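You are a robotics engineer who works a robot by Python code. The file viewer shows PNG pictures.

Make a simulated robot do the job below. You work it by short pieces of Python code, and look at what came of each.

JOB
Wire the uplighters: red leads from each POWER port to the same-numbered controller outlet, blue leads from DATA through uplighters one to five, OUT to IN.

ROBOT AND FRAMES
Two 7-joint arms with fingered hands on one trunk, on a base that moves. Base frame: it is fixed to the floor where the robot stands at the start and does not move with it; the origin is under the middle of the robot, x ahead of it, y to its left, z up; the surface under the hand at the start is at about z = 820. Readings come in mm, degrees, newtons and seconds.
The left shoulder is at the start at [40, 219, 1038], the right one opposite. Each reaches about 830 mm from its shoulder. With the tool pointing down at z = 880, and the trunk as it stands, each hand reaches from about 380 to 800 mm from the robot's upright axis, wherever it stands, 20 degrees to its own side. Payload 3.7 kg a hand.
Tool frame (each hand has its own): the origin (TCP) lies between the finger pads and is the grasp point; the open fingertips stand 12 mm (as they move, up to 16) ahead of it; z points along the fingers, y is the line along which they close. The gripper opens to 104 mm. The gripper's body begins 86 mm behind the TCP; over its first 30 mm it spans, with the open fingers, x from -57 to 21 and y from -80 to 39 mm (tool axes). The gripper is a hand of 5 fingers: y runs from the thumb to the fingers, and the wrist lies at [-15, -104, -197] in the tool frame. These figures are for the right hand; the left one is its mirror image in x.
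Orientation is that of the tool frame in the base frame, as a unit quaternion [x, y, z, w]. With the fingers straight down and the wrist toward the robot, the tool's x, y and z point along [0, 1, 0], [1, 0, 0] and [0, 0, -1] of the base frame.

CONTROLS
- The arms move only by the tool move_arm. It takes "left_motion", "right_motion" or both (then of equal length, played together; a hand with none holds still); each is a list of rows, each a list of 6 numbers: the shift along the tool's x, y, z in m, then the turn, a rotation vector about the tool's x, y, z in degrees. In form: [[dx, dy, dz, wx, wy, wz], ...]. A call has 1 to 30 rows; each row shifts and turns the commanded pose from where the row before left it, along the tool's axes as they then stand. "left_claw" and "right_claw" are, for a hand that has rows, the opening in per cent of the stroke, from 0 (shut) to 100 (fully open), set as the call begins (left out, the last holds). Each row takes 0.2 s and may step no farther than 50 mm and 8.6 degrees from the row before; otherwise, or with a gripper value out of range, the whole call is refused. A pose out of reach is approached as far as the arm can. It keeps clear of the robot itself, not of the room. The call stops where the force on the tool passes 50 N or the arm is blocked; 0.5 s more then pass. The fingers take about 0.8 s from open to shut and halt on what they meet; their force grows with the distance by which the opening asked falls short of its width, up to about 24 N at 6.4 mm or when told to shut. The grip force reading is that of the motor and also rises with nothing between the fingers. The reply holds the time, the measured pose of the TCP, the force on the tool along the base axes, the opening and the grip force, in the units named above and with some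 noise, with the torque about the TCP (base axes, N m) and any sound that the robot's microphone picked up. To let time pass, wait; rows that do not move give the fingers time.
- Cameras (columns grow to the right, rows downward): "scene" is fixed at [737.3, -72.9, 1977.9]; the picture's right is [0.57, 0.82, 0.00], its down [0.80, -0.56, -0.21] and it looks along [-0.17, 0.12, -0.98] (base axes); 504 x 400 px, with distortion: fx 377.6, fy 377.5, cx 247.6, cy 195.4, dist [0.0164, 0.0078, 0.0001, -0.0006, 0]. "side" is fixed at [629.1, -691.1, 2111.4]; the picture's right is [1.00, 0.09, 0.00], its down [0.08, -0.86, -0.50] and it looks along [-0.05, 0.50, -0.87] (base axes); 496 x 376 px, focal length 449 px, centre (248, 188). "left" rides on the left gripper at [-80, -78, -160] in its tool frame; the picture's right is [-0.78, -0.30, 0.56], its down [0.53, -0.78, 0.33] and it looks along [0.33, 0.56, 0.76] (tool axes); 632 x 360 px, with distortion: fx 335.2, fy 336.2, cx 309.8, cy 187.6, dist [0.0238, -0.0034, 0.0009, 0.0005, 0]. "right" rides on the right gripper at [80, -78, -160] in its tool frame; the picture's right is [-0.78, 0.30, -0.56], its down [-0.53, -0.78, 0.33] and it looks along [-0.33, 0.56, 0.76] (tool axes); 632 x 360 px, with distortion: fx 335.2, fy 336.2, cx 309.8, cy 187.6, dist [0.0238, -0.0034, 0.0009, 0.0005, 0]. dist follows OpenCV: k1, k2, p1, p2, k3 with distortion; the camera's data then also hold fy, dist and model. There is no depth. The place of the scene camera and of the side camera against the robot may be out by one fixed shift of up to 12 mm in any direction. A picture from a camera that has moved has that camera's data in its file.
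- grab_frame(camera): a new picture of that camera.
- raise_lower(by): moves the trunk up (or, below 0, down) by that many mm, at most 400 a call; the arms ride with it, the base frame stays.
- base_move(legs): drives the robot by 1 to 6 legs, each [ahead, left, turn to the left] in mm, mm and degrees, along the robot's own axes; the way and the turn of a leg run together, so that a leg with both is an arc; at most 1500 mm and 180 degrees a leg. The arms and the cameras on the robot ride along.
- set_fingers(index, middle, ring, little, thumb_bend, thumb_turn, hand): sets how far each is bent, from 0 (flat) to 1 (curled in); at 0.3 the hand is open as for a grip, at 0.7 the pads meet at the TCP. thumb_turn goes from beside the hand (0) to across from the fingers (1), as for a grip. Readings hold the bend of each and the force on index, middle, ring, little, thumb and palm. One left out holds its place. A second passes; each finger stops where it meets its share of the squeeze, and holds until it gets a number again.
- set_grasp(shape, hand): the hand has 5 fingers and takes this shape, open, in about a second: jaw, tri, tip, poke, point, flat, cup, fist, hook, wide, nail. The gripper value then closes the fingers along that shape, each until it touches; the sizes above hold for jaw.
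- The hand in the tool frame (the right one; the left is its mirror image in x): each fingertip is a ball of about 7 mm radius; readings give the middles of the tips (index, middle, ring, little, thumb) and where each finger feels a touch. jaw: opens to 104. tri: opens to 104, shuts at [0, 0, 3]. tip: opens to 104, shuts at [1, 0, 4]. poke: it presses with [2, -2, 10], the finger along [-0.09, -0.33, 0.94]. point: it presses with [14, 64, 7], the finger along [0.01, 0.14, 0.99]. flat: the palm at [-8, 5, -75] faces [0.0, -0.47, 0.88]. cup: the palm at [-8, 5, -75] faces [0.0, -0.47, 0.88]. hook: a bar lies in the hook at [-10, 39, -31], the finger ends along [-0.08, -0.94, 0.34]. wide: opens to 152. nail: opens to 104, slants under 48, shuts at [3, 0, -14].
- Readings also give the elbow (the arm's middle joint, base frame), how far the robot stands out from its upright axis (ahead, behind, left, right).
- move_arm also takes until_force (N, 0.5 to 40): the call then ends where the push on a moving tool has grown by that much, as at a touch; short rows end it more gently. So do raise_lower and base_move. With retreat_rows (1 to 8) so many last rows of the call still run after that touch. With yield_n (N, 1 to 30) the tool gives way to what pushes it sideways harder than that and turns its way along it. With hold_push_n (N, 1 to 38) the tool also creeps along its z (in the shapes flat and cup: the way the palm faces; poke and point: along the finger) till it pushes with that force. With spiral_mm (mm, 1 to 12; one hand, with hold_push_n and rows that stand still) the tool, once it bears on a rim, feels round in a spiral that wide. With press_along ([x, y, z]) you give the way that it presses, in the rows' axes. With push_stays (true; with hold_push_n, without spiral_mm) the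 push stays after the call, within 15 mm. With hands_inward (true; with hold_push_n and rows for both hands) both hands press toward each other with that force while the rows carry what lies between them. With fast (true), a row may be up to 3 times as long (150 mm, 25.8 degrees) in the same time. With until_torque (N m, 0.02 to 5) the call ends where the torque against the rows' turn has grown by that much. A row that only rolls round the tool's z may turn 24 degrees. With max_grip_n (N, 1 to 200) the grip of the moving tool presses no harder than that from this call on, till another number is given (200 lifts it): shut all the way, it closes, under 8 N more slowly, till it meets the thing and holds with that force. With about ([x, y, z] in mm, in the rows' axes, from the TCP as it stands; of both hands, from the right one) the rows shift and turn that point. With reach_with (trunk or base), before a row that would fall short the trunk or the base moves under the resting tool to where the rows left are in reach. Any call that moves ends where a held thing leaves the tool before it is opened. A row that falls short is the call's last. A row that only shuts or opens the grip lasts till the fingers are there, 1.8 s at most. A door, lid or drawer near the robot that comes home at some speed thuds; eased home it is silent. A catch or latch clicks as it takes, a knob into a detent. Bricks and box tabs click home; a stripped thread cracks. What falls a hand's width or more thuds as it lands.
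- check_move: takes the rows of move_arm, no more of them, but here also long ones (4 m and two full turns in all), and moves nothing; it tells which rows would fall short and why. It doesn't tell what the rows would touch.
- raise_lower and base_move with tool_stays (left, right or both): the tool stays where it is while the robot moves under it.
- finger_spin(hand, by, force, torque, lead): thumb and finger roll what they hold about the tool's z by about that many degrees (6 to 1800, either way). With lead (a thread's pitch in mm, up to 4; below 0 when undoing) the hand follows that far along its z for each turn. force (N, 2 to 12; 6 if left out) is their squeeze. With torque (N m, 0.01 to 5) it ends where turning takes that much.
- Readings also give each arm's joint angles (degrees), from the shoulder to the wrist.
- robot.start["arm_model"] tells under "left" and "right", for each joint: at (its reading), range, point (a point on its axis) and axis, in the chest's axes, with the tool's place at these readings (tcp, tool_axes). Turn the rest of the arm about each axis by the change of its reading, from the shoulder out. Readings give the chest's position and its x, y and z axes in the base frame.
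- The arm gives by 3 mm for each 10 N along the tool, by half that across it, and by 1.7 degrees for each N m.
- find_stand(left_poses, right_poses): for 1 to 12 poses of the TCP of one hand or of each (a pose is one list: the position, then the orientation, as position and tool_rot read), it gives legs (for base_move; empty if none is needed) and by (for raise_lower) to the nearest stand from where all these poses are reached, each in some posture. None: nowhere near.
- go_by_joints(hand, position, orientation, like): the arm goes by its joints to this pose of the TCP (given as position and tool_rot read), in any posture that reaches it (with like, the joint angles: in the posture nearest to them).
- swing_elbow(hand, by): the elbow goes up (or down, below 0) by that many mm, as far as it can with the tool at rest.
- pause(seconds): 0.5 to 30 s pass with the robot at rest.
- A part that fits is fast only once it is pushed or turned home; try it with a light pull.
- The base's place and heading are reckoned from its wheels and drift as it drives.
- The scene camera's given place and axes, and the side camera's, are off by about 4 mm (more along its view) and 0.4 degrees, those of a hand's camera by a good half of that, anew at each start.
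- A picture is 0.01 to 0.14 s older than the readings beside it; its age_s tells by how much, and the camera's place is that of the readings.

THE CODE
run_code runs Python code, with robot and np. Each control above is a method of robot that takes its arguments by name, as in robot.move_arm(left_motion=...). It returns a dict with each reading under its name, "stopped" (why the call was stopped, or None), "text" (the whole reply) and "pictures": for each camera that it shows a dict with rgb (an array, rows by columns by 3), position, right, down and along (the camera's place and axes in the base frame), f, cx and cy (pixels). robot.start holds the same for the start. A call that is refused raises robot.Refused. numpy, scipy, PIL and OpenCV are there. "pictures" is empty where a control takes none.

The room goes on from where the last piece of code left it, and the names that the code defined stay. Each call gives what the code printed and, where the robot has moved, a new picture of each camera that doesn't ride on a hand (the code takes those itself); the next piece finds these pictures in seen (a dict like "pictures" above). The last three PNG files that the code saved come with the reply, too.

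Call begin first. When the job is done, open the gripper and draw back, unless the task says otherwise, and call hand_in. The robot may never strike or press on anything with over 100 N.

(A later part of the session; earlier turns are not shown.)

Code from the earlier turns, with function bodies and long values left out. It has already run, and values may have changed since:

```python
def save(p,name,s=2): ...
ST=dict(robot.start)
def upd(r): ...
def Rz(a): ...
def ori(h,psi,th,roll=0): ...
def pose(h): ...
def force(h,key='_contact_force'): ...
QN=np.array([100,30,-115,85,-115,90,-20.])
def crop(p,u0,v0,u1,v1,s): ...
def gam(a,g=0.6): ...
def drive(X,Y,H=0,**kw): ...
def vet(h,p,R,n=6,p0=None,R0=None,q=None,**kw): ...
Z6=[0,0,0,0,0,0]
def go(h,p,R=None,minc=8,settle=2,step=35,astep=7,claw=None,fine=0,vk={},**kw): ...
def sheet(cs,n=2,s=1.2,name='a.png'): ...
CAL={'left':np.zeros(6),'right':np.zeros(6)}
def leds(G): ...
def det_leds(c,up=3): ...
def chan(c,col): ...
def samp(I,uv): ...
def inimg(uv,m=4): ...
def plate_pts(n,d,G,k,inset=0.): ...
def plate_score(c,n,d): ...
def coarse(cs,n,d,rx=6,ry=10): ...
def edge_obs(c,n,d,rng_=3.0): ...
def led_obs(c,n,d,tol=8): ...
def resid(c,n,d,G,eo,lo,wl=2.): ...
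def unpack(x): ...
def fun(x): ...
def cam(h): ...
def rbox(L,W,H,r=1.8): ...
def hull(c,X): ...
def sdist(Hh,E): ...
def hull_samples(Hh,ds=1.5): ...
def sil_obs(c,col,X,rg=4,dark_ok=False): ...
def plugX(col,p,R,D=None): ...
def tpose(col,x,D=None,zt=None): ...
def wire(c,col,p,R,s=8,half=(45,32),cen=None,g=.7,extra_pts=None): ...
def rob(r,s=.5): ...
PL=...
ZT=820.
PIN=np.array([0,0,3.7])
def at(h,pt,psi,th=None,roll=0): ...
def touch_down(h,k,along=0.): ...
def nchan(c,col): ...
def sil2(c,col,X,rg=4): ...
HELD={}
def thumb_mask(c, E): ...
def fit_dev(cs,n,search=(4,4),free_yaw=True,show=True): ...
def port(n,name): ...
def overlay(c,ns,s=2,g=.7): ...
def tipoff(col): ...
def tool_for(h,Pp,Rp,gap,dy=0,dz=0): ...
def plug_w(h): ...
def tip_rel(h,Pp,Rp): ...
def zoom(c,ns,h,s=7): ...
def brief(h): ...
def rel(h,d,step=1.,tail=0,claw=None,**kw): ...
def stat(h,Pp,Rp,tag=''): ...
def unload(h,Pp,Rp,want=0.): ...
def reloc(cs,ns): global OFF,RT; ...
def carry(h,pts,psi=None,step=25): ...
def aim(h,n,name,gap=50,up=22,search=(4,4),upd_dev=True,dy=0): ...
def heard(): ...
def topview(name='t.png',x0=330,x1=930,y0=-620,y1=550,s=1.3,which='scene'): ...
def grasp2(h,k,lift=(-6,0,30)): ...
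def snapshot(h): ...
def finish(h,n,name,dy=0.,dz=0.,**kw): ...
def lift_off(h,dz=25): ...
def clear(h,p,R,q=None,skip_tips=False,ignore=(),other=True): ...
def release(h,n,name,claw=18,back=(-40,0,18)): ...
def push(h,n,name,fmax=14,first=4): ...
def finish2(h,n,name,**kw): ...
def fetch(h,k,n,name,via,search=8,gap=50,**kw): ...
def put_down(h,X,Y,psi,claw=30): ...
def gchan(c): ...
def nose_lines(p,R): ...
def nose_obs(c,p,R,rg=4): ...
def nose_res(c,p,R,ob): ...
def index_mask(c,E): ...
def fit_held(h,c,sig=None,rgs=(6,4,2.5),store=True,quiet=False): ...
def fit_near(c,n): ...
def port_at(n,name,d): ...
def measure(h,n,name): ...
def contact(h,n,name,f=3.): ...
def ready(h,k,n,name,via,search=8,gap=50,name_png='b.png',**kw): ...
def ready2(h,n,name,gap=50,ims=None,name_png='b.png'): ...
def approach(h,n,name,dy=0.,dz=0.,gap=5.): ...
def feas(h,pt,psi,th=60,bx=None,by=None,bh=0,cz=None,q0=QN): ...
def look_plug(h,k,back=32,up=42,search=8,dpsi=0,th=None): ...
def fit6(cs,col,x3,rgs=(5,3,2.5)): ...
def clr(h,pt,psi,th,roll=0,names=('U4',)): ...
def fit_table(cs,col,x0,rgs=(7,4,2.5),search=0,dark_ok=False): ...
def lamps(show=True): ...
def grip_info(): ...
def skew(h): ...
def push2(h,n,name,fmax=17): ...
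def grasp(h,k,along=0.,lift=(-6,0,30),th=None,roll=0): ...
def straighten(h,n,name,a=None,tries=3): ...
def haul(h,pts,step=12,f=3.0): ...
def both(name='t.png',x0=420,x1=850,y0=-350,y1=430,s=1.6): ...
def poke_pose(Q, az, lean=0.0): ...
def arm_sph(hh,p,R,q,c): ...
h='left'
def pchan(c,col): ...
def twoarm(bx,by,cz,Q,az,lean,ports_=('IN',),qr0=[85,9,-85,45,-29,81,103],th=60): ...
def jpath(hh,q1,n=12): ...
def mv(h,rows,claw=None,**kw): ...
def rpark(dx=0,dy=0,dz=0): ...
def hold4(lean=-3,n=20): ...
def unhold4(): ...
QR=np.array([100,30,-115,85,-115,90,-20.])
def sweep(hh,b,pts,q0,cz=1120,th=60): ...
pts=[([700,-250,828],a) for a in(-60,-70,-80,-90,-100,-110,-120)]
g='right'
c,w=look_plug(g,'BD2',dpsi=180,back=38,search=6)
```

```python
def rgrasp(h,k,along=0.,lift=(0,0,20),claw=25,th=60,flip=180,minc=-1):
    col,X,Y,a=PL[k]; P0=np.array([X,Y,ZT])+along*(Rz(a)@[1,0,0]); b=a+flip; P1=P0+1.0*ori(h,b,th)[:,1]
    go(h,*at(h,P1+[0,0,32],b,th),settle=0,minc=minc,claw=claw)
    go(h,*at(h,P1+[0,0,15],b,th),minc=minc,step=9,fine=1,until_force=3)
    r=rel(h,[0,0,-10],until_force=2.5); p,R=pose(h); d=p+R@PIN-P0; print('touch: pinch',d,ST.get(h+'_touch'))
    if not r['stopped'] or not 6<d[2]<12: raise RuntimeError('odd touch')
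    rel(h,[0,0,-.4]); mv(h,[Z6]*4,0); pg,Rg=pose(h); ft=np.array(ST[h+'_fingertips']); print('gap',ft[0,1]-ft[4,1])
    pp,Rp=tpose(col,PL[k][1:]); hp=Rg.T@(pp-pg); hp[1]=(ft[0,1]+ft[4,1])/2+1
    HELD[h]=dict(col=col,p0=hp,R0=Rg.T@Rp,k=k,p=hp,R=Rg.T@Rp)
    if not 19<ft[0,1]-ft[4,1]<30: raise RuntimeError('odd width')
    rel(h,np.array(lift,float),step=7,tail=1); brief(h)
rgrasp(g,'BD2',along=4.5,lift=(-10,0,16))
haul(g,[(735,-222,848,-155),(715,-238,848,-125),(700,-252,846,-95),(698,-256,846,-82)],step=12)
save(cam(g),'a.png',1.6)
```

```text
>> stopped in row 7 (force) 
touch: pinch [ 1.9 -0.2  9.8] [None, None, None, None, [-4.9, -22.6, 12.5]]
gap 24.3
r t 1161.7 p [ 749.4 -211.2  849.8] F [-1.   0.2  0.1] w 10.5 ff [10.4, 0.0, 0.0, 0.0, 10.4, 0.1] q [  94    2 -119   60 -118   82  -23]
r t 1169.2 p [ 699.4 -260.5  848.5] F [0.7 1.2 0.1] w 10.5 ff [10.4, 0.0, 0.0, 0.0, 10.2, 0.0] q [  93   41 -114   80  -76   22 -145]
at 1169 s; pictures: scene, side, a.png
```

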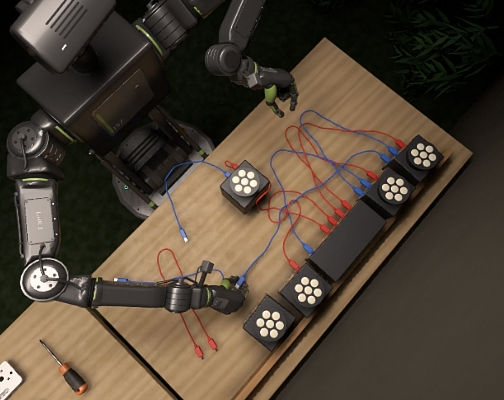

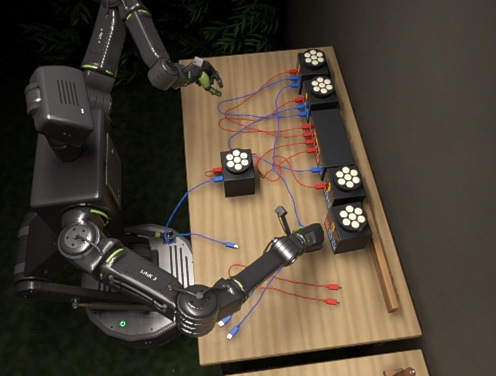

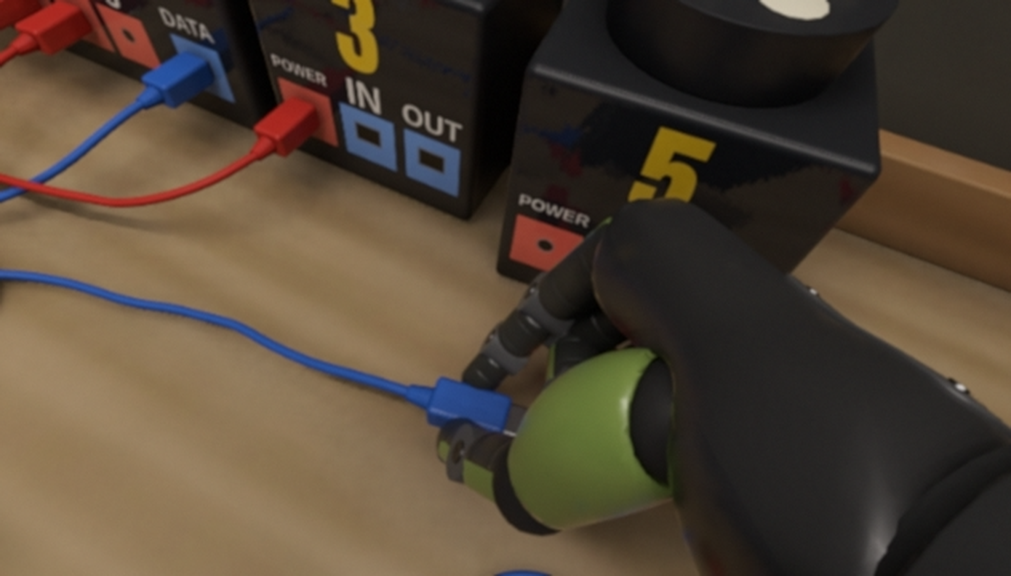

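```python
haul(g,[(702,-254,846,-74)],step=12)
H=HELD[g]; R=Rz(-74)@H['R'].T
go(g,np.array([702,-254,ZT+14])-R@H['p'],R,settle=2,step=8,minc=-3)
rel(g,[0,0,-12],until_force=2.0); brief(g)
mv(g,[Z6]*4,27); rel(g,[0,0,30],step=7,tail=2); c=cam(g)
x,n,cost=fit_table([c],'b',[702,-254,-74],search=10); print(x,n,cost); PL['BD2'][1:]=list(x)
save(c,'a.png',1.6)
go(g,*at(g,[670,-290,940],80,60),settle=0)
go(g,*at(g,[600,-350,1020],30,55),settle=0)
rpark(-10,-20,10)
drive(78,-290)
```

```text
r t 1170.3 p [ 703.1 -257.3  852.7] F [ 0.2 -0.5  0.9] w 10.5 ff [10.3, 0.0, 0.1, 0.0, 10.3, 0.0] q [  87   39 -104   72  -65   32 -166]
  >> stopped in row 11 (force) 
r t 1174.0 p [ 702.9 -257.3  832.2] F [-0.2  0.1  1.6] w 11.7 ff [12.9, 0.1, 0.0, 0.1, 13.8, 0.1] q [  84   39 -103   71  -65   30 -169]
[ 702.3 -256.5  -84.8] 45 0.22
rpark [ 497. -442. 1095.] 2.9607131537546633e-13 2.9885668805337104 (189.8, 'U5', 0)
  >> None []
drive [  74.6 -285.4   -0.1] None []
at 1184 s; pictures: scene, side, a.png
```

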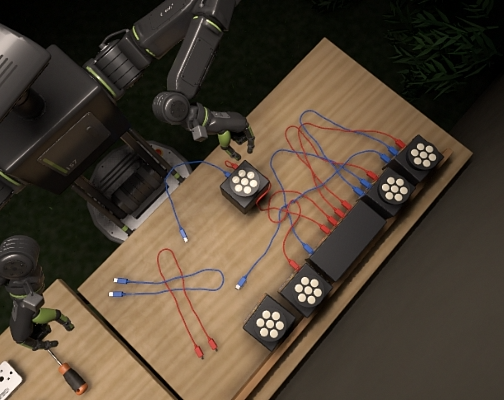

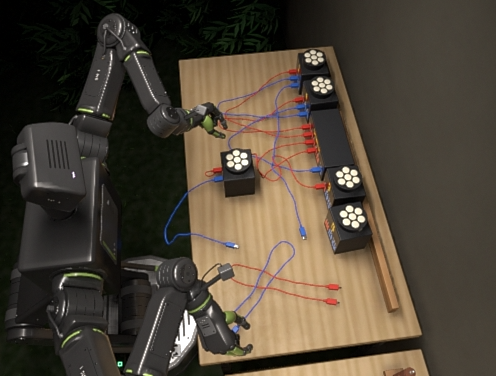

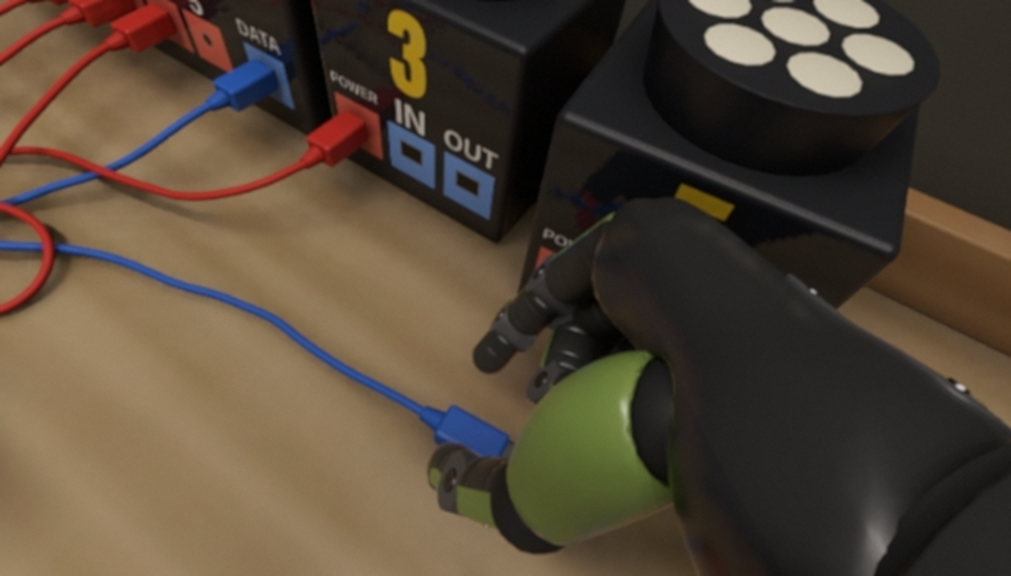

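```python
go(h,[640,-90,1020],ori(h,-10,55),settle=0)
go(h,[715,-160,935],ori(h,0,50),settle=3); c=cam(h); reloc([c],['U3','C']); c0=cam(h)
go(h,*at(h,[695,-200,915],-45,60),settle=0)
print(vet(h,*at(h,[690,-222,862],-82,60)))
c,w=look_plug(h,'BD2',search=8); brief(h)
save(overlay(c0,['U3','C','U5']),'a.png',.8); save(w,'b.png',1)
```

```text
reloc [ 0.7 -2.7  0.5] [('U3', 55, 7), ('C', 45, 0)] 0.27
((32.7, 'table', 0), np.float64(0.0), 29, array([  81.6,   34.8,  -92.6,   88.5, -127.1,   44.2,  -92.2]))
BD2 fit [ 698.9 -255.1  -84.7] n 70 cost 0.25 shift [-3.4  1.5  0.1]
l t 1192.2 p [ 692.1 -222.5  865.4] F [ 0.1 -0.8  0.3] w 26.9 ff [0.1, 0.0, 0.0, 0.0, 0.0, 0.1] q [ 103   28 -126   87 -121   24  -77]
at 1192 s; pictures: scene, side, a.png, b.png
```

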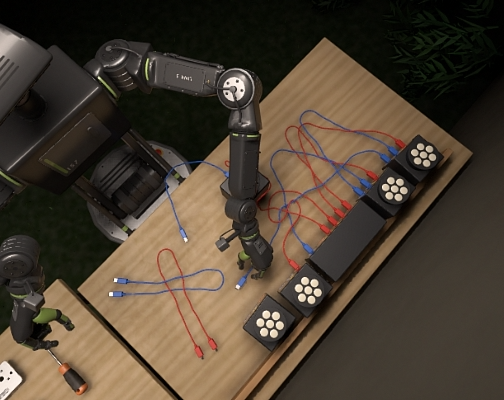

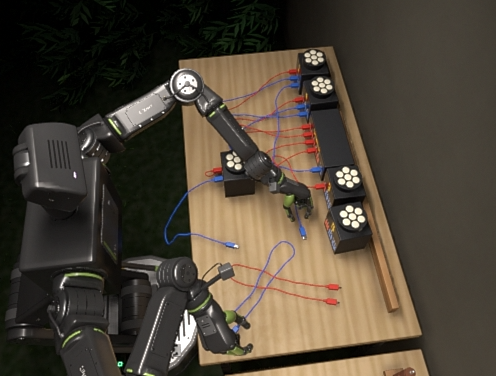

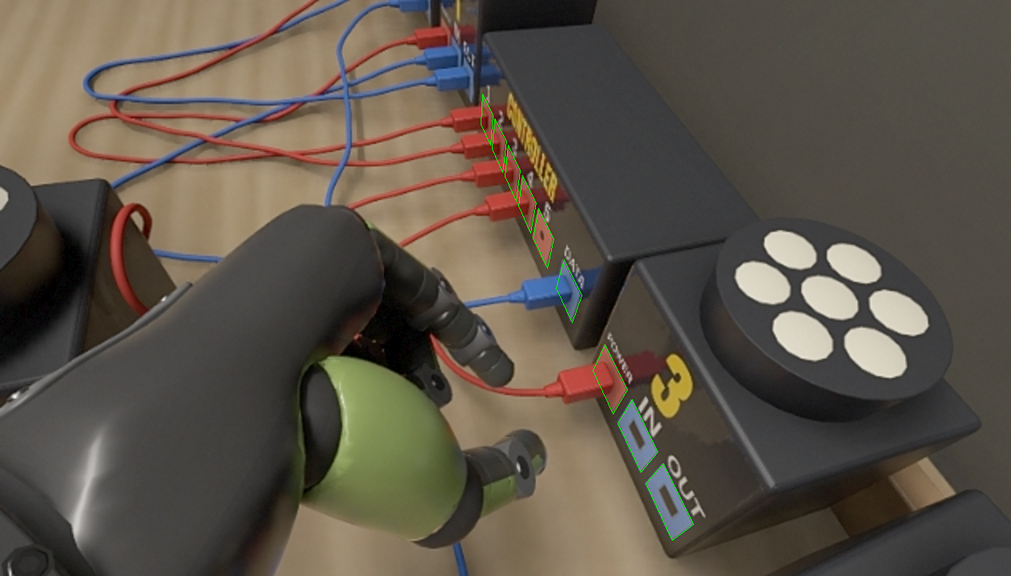

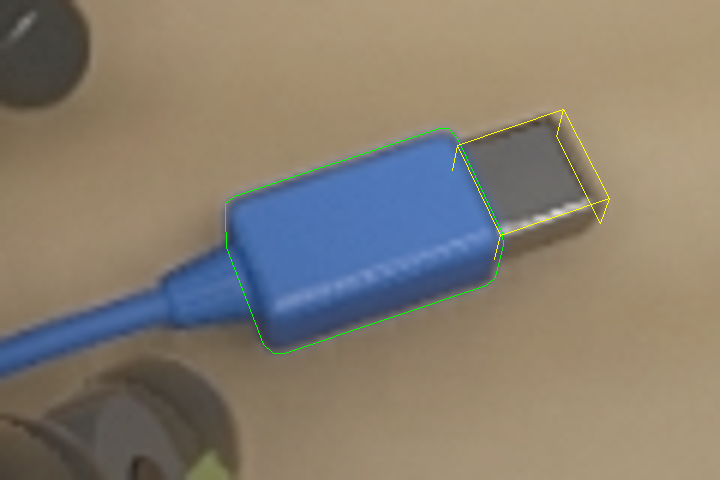

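```python
c,w=grasp(h,'BD2',lift=(0,0,25))
haul(h,[(705,-235,865,-55),(715,-195,872,-22),(718,-160,875,0)],step=15)
ready2(h,'U3','IN',gap=45,ims=[w])
```

```text
>> stopped in row 10 (force) 
touch: pinch [ 1.9 -1.2  9.4] [None, None, None, None, [4.3, -23.9, 11.8]]
closed F [ 0.4 -0.5  1.1]
l t 1201.3 p [ 700.6 -253.9  855.6] F [ 0.3 -0.9  0.8] w 11.4 ff [10.1, 0.1, 0.0, 0.1, 10.2, 0.1] q [ 100   23 -124   82 -121   26  -76]
[[-1.2, 7.9, 3.9], None, None, None, [-0.4, -7.5, 3.2]]
held fit [ 0.9 -0.3  0.   0.2  0.  -2.4] n 72 16 cost 0.02
l t 1207.5 p [ 715.3 -160.7  881.6] F [-0.2 -0.1 -0.5] w 10.7 ff [9.4, 0.1, 0.0, 0.0, 9.7, 0.0] q [  95    6 -113   65 -117   94  -15]
held fit [ 3.5  2.8  0.   0.4 -0.1  1.2] n 67 16 cost 0.061
U3 fit [ 795.1 -151.7   -0.7] shift [ 0.6  1.6 -0.4] dz 0.25 edges 52 leds 4 cost 0.04
  seen: tip [-12.9   0.    1.4] ang [-0.1 -0.3  5.5] dev shift [-0.4 -1.5] 51
  seen: tip [-7.1  0.2  1.1] ang [ 0.3 -0.2  0.2] dev shift [-0.8 -1.2] 53
  >> stopped in row 11 (force) 
first tip [ 0.7 -1.2  0.8] F [-1.5  0.3 -0.3] ff [13.5, 0.0, 0.0, 0.0, 13.8, 0.0] w 12.0
  seen: tip [ 0.3 -5.8  0.8] ang [  0.6  -0.1 -10.7] dev shift [-1.3 -2. ] 47
at 1215 s; pictures: scene, side, b.png
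```

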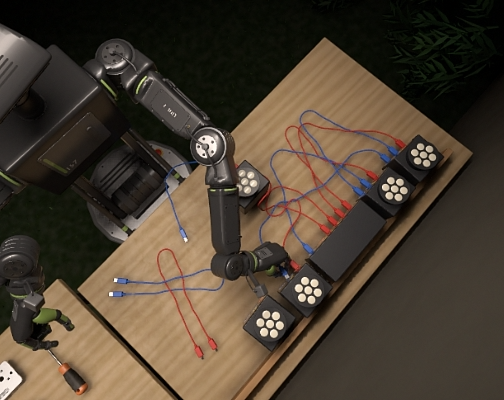

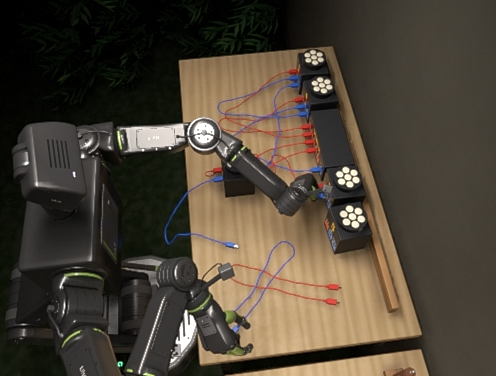

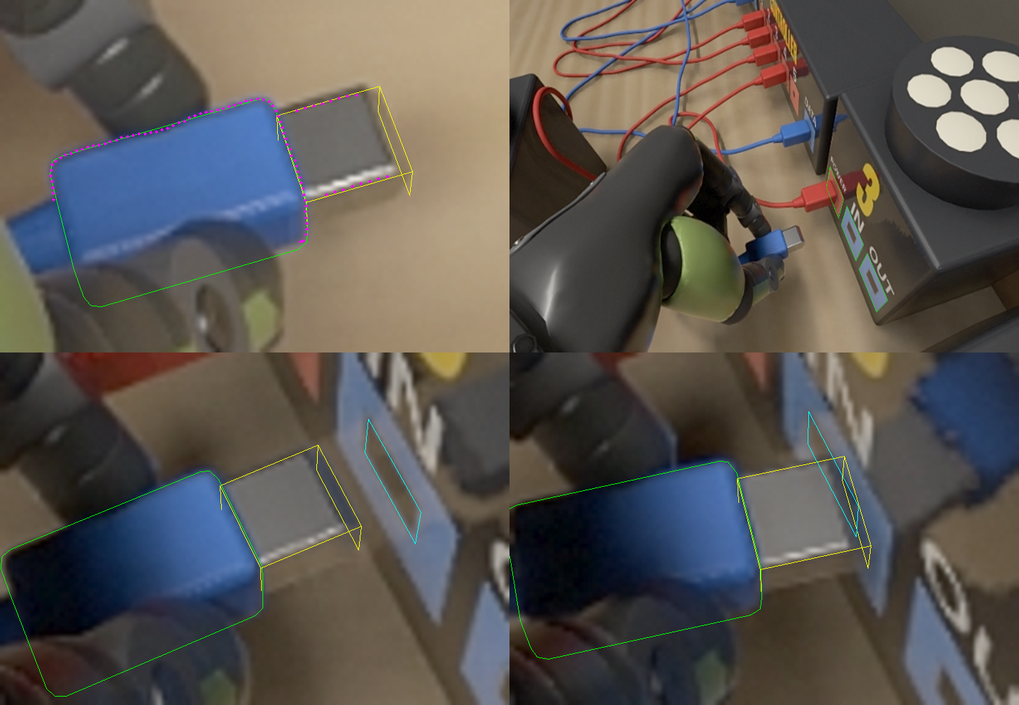

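```python
c1=cam(h); print(skew(h),ST[h+'_fingertips'],ST.get(h+'_touch'))
rel(h,[-14,0,0],step=3.5,tail=3); c2=cam(h); w=fit_held(h,c2,sig=(5,3,.3,.8,.6,8)); print(skew(h),ST[h+'_fingertips'],ST.get(h+'_touch'),force(h))
sheet([gam(crop(c,220,120,480,340,3),.7) for c in(c1,c2)],2,1,'a.png'); save(gam(w,.7),'b.png',1)
save(np.hstack([crop(cam('scene'),220,220,330,320,6),crop(cam('side'),250,150,360,250,6)]),'t.png',1)
```

```text
-2.6 [[-1.5, 11.2, 3.1], [7.9, -2.2, -60.1], [24.8, -4.1, -66.5], [37.2, -5.6, -70.5], [1.1, -12.7, 3.1]] [[-1.0, 6.2, 3.1], None, None, None, [0.4, -8.5, 3.1]]
held fit [ 0.4 -2.2  0.1  0.6 -0.1  3.2] n 55 16 cost 0.092
1.5 [[-0.4, 11.2, 2.9], [7.9, -2.2, -60.1], [24.8, -4.1, -66.5], [37.2, -5.6, -70.5], [-1.9, -13.5, 2.9]] [[-0.9, 7.4, 3.5], None, None, None, [-1.1, -7.9, 3.0]] [-0.2  0.  -0.5]
at 1216 s; pictures: scene, side, a.png, b.png, t.png
```

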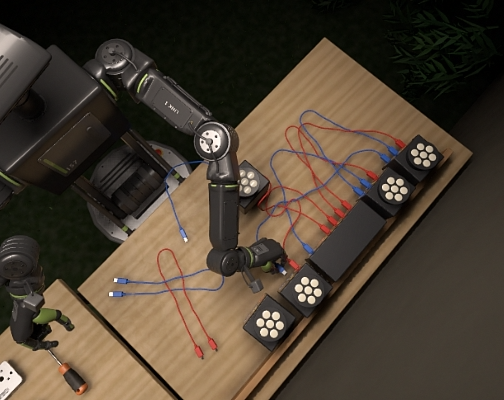

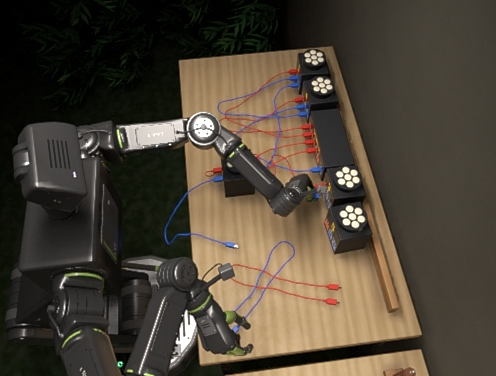

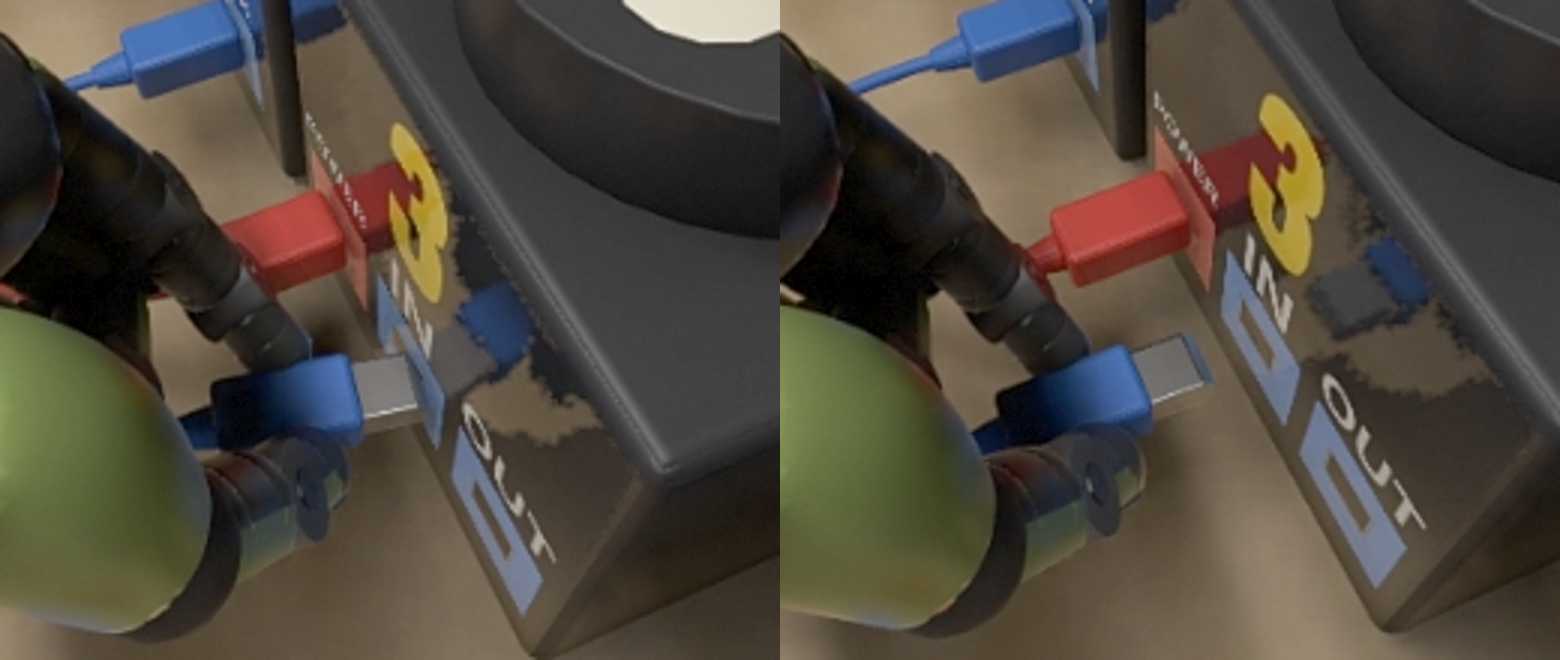

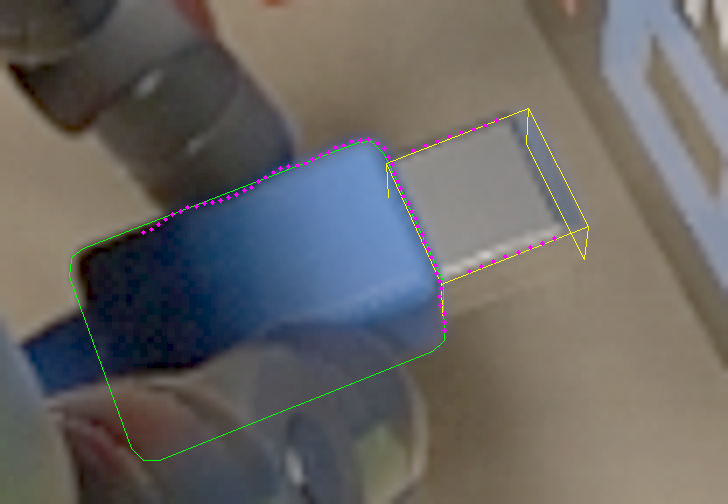

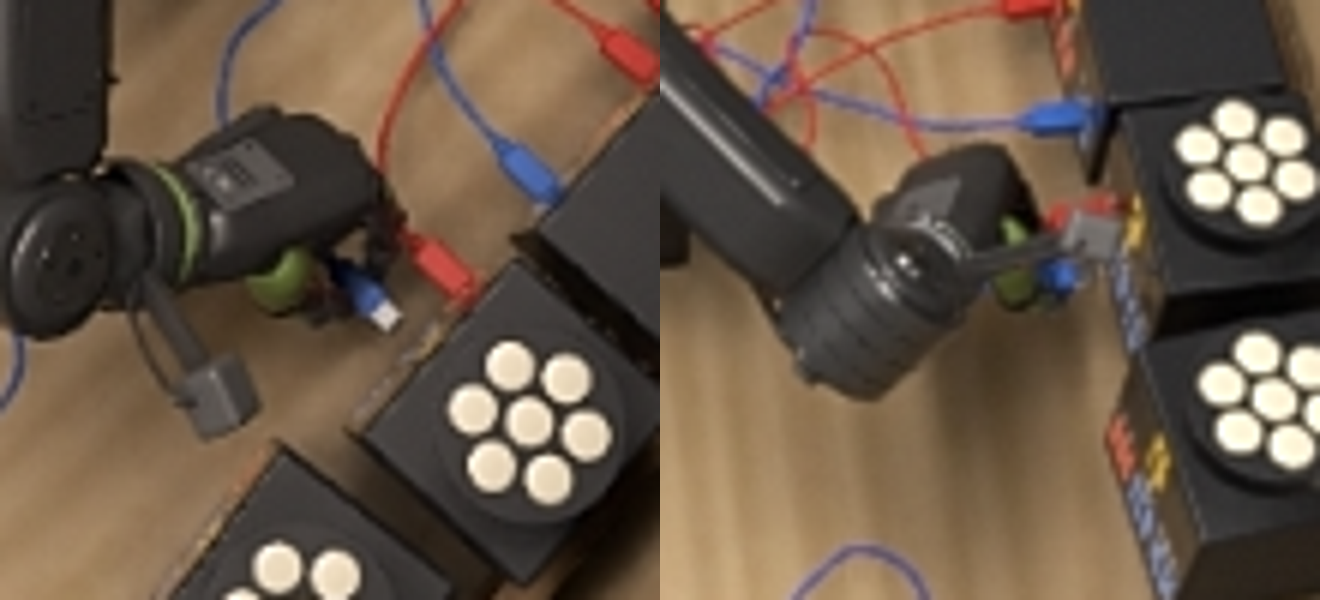

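```python
haul(h,[(735,-155,872,0),(680,-150,868,0),(660,-170,862,0),(718,-155,875,0)],step=14)
mv(h,[Z6]*2); c=cam(h)
for sg in [(5,3,.3,.8,.6,8),(5,3,.3,.8,12,8),(5,3,3,5,12,8)]:
    w=fit_held(h,c,sig=sg,store=False)
w=fit_held(h,c,sig=(5,3,.3,.8,.6,8)); print(skew(h),ST[h+'_fingertips'],HELD[h]['p'])
save(gam(w,.7),'b.png',1); save(c,'a.png',1.6)
```

```text
l t 1225.5 p [ 718.3 -152.   881. ] F [ 0.  -0.4  0.3] w 11.5 ff [9.6, 0.1, 0.0, 0.0, 9.7, 0.0] q [  96   10 -113   70 -118   91  -18]
held fit [-0.5 -2.2  0.   0.3 -0.1  2.8] n 57 16 cost 0.049
held fit [-0.2 -2.2  0.   0.1 -5.8  0.5] n 57 16 cost 0.04
held fit [-0.2 -1.9 -0.5  1.5 -4.5  1.1] n 57 16 cost 0.038
held fit [-0.5 -2.2  0.   0.3 -0.1  2.8] n 57 16 cost 0.049
0.7 [[-1.1, 11.0, 3.7], [7.9, -2.2, -60.1], [24.8, -4.1, -66.5], [37.2, -5.6, -70.5], [-1.8, -13.3, 3.9]] [ 3.2 -1.1  5.2]
at 1226 s; pictures: scene, side, b.png, a.png
```

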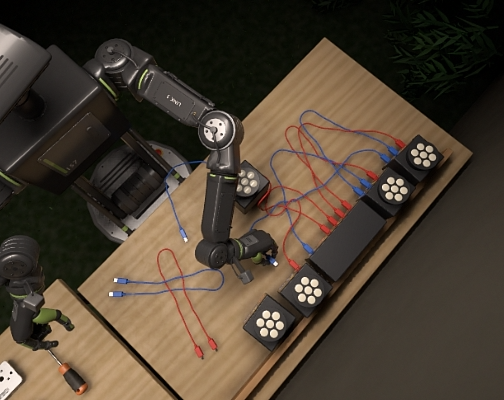

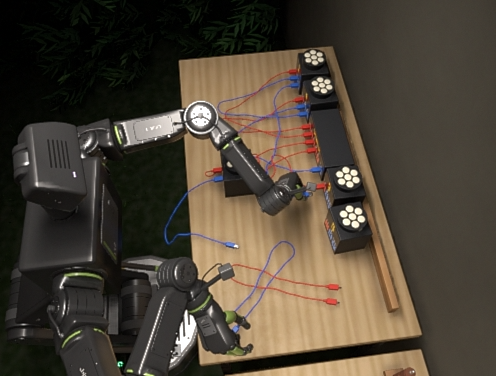

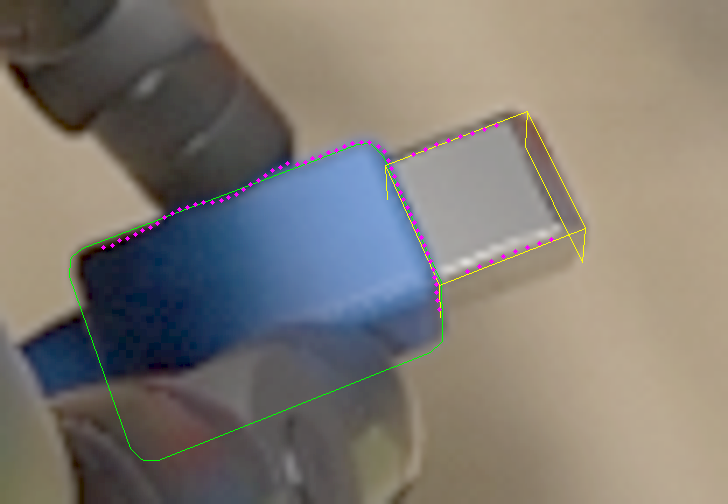

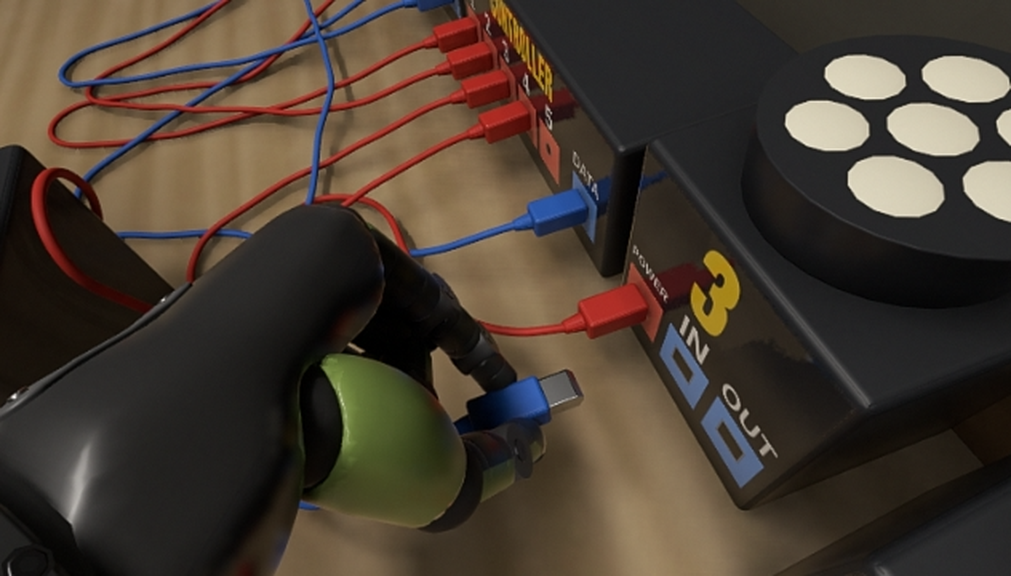

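```python
haul(h,[(722,-175,868,0)],step=14)
put_down(h,724,-180,0,claw=27)
c,w=look_plug(h,'BD2',search=8,th=66); save(w,'b.png',1); save(c,'a.png',1.6)
```

```text
l t 1227.3 p [ 721.8 -173.7  874. ] F [-0.3  0.2 -0.1] w 11.5 ff [9.6, 0.0, 0.0, 0.0, 9.6, 0.0] q [  94    6 -113   65 -118   91  -18]
  >> stopped in row 11 (force) 
l t 1232.1 p [ 723.8 -177.5  832.4] F [-1.1 -0.8  1.1] w 11.5 ff [10.0, 0.1, 0.0, 0.0, 10.5, 0.1] q [  90    3 -115   60 -120   88  -17]
BD2 fit [ 728.7 -182.2   -4. ] n 67 cost 0.2 shift [ 4.7 -2.2 -4. ]
at 1236 s; pictures: scene, side, b.png, a.png
```

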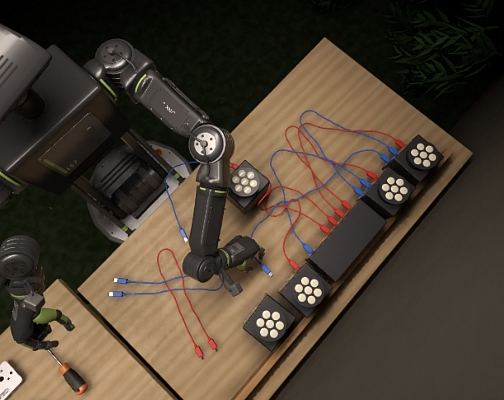

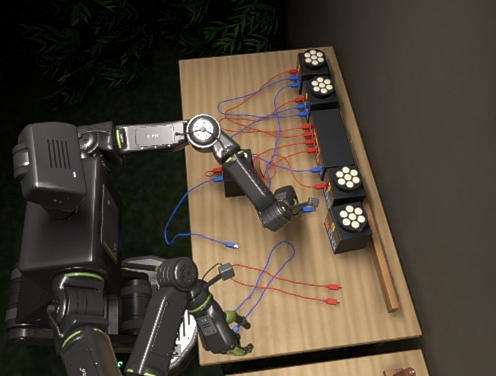

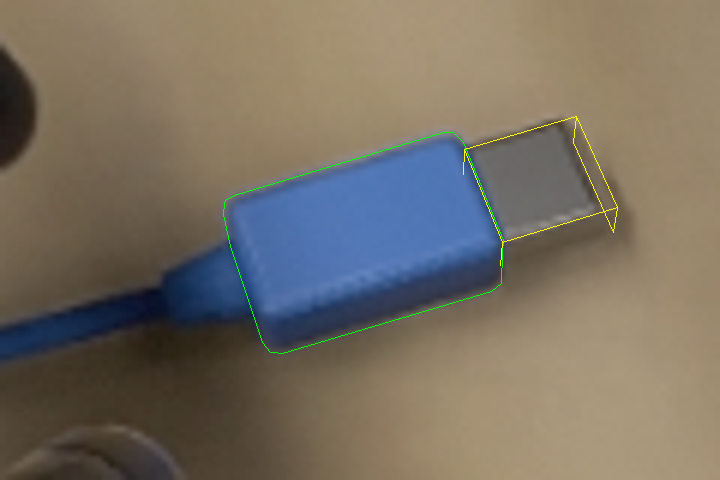

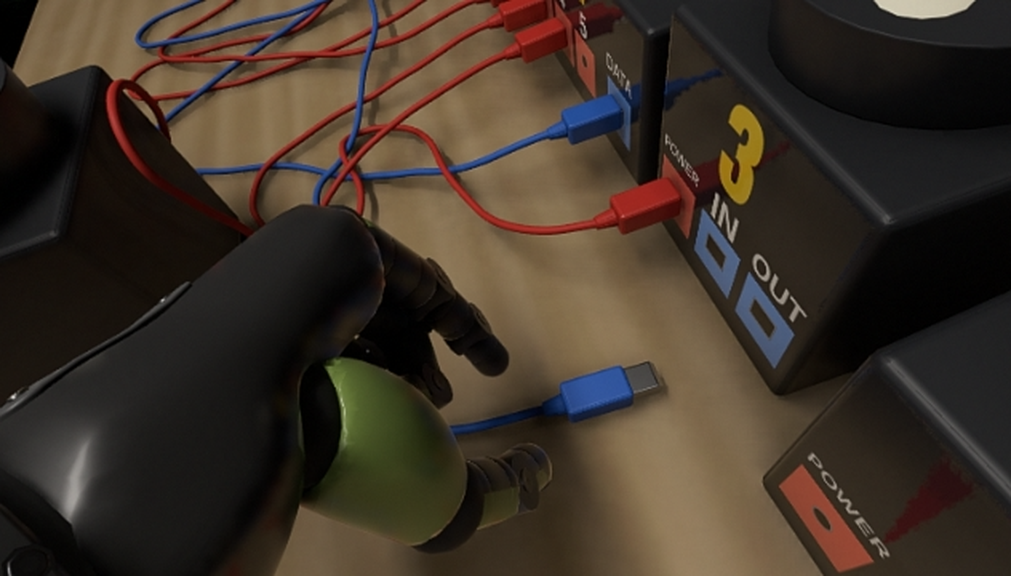

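```python
c,w=grasp(h,'BD2',along=-2,lift=(0,0,20),th=66)
haul(h,[(735,-160,858,0)],step=12)
cl,w1=aim(h,'U3','IN',gap=28,up=8); fit_held(h,cl,sig=(5,3,.3,.8,12,8),store=False)
w2=approach(h,'U3','IN'); print(skew(h))
sheet([w,w1,w2],2,.7,'b.png')
```

```text
>> stopped in row 9 (force) 
touch: pinch [0.8 0.6 9.3] [None, None, None, None, [5.6, -22.8, 12.3]]
closed F [ 0.7 -0.5  0.5]
l t 1244.6 p [ 724.9 -180.6  851.1] F [ 0.7 -0.8  0.3] w 10.8 ff [10.1, 0.0, 0.1, 0.0, 10.1, 0.0] q [  92    2 -113   57 -116   90  -26]
[[-1.2, 6.8, 4.0], None, None, None, [-1.2, -8.2, 3.3]]
held fit [ 0.4  0.1  0.   0.3 -0.  -1.2] n 73 16 cost 0.041
l t 1246.0 p [ 732.2 -160.1  866. ] F [ 0.4 -0.4 -0.3] w 10.8 ff [10.0, 0.1, 0.0, 0.0, 10.1, 0.0] q [  92    2 -112   52 -114   92  -28]
held fit [ 1.3 -1.2  0.1  0.7 -0.1 -0.6] n 52 16 cost 0.081
U3 fit [ 794.2 -153.4   -0.6] shift [-0.9 -1.7  0.1] dz 0.39 edges 35 leds 4 cost 0.11
held fit [ 1.1 -1.2  0.   0.6 -6.6 -3.3] n 52 16 cost 0.067
  seen: tip [-10.7   0.9   1.1] ang [ 0.2 -0.4  0.4] dev shift [0. 0.] 0
  seen: tip [-7.6  0.6  0. ] ang [ 0.2 -0.4  0.1] dev shift [0. 0.] 0
0.6000000000000001
at 1250 s; pictures: scene, side, b.png
```

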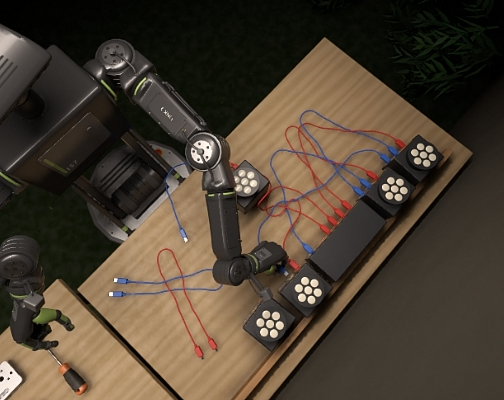

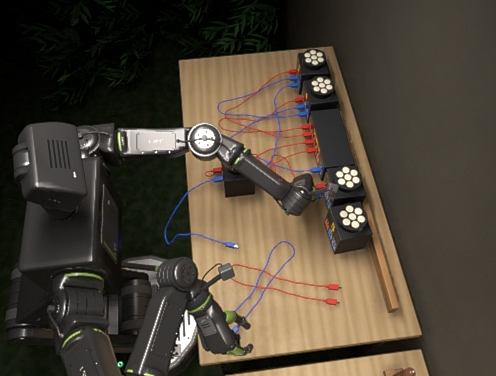

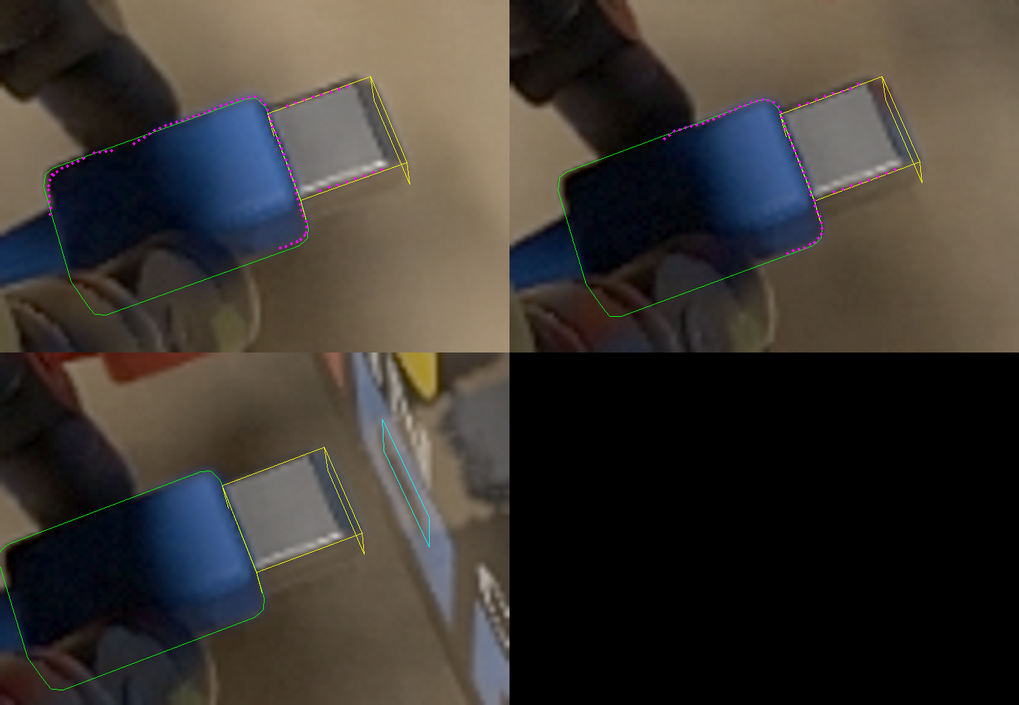

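```python
t,a,w3=contact(h,'U3','IN',2.6); print(skew(h),ST.get(h+'_touch')); save(gam(w3,.75),'b.png',1)
```

```text
>> stopped in row 14 (force) 
first tip [3.3 3.3 0.6] F [-0.2  2.  -0.1] ff [16.6, 0.0, 0.1, 0.0, 14.8, 0.0] w 11.2
  seen: tip [4.4 0.6 0.5] ang [-0.  -0.2 -4.9] dev shift [-1.  -0.4] 14
-3.3 [[-4.3, 8.0, 3.6], None, None, None, [-1.1, -6.7, 2.5]]
at 1253 s; pictures: scene, side, b.png
```

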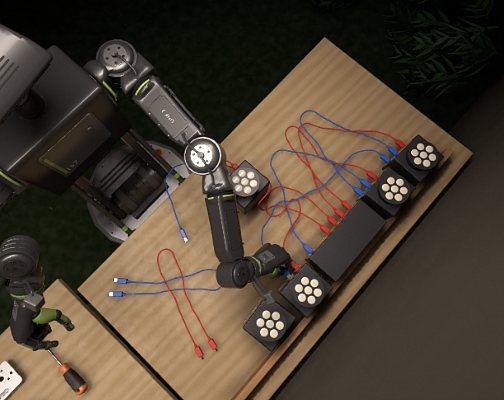

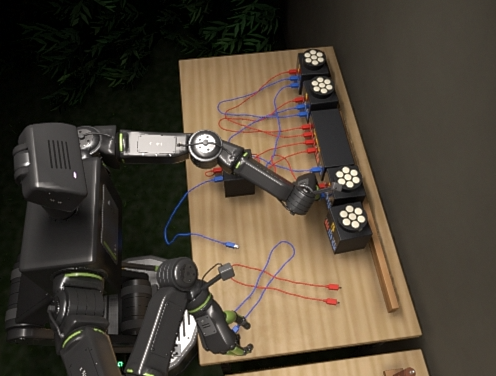

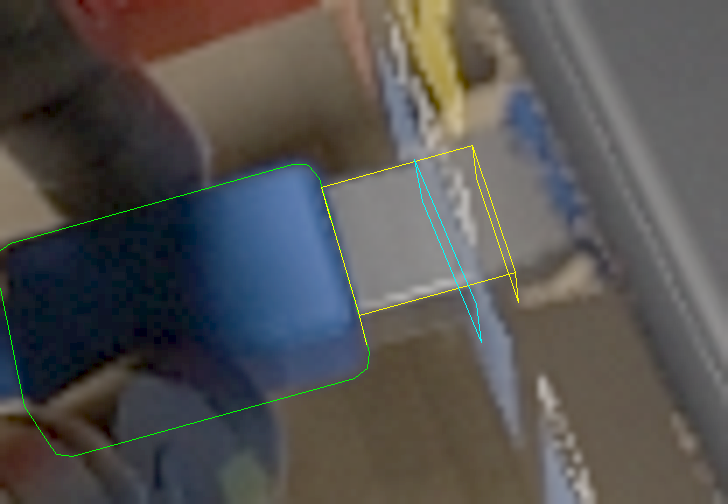

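```python
rel(h,[0.3,-1.6,0.3],step=.8,tail=2); t,a,w3=measure(h,'U3','IN'); print(skew(h),force(h),ST.get(h+'_touch')); save(gam(w3,.75),'b.png',1)
if abs(a[2])<4: res=finish2(h,'U3','IN')
```

```text
seen: tip [5.2 2.2 0.9] ang [-0.5 -0.2  5.7] dev shift [-1.  -1.3] 14
-0.6999999999999997 [-1.   1.9 -0.5] [[-1.1, 6.5, 3.9], None, None, None, [-2.5, -8.0, 3.2]]
at 1255 s; pictures: scene, side, b.png
```

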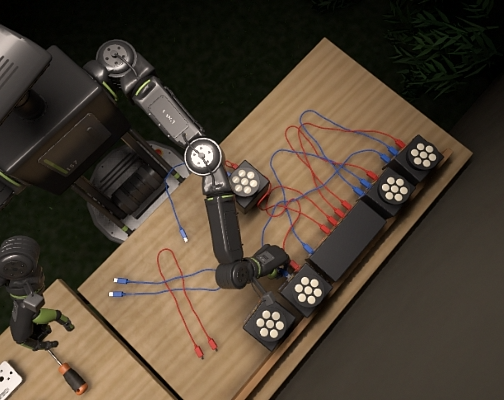

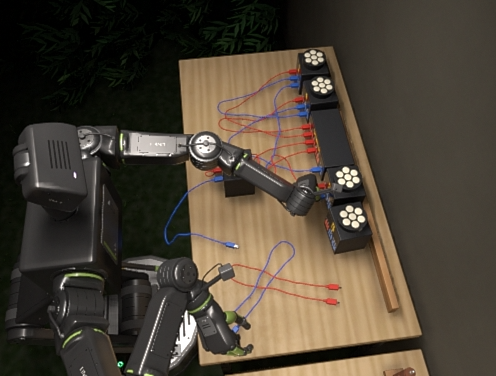

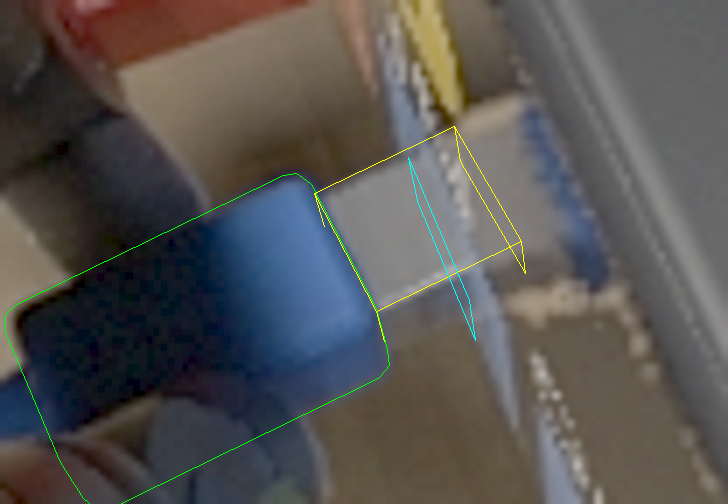

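```python
rel(h,[0.3,0.6,0.],step=.8,tail=1); res=finish2(h,'U3','IN')
```

```text
>>  ['heard: snap']
5.7/0.4:[-2.1  1.8  0. ]k0.0 8.1/0.6:[-6.2  1.6 -0.1]k-1.6 9.7/1.7:[-8.6  1.4  0.5]k-0.3 10.2/1.7:[-9.9  1.6  0.6]k-2.3 11.2/1.4:[-11.2   1.    1.3]k-1.2 11.6/1.4:[-12.9   2.3   0.7]k-1.2 14.4/0.9:[-9.7  1.4  1. ]k0.1S
RESULT snap
l t 1267.8 p [ 776.1 -155.1  859.6] F [ 1.  -0.3 -0.3] w 18.4 ff [0.0, 0.1, 0.0, 0.0, 0.0, 0.1] q [  85   -5 -100   29 -126   87  -42]
U3 fit [ 793.6 -153.2   -0.6] shift [-0.6  0.2 -0. ] dz -0.56 edges 43 leds 7 cost 0.11
at 1270 s; pictures: scene, side, a.png
```

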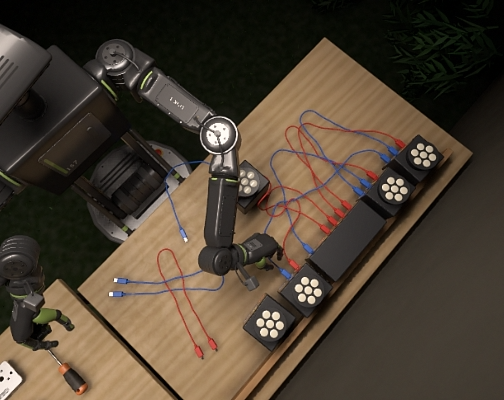

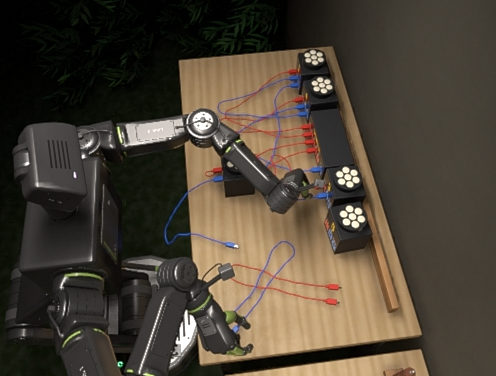

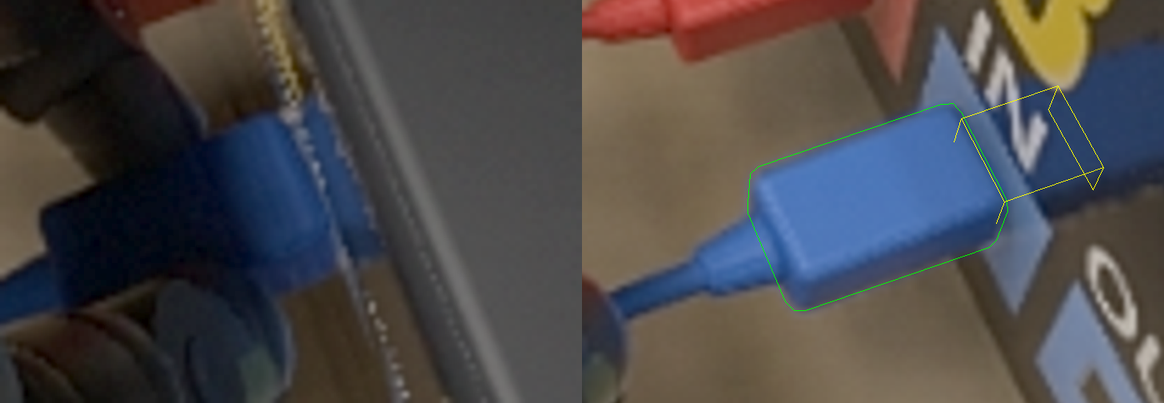

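```python
for b in [(75,-285),(78,-345),(30,-345),(0,-300),(78,-375)]:
    print(b,[feas(h,pt,psi,th,*b,cz=1115)[0] for pt,psi,th in [([440,-266,862],-21,60),([472,-274,828],-21,60),([600,-230,870],0,60),([735,-230,1070],0,60),([700,-200,828],0,66),([779,-187,853],0,66)]])
go(h,*at(h,[690,-180,960],0,60),settle=0)
both('t.png',330,850,-600,100,1.5)
```

```text
(75, -285) [15, 16, 19, 14, 23, None]
(78, -345) [11, 18, 20, 17, 25, 22]
(30, -345) [18, 20, 21, 16, 26, None]
(0, -300) [22, 23, 21, None, None, None]
(78, -375) [6, 15, 20, 18, 26, 28]
at 1272 s; pictures: scene, side, t.png
```

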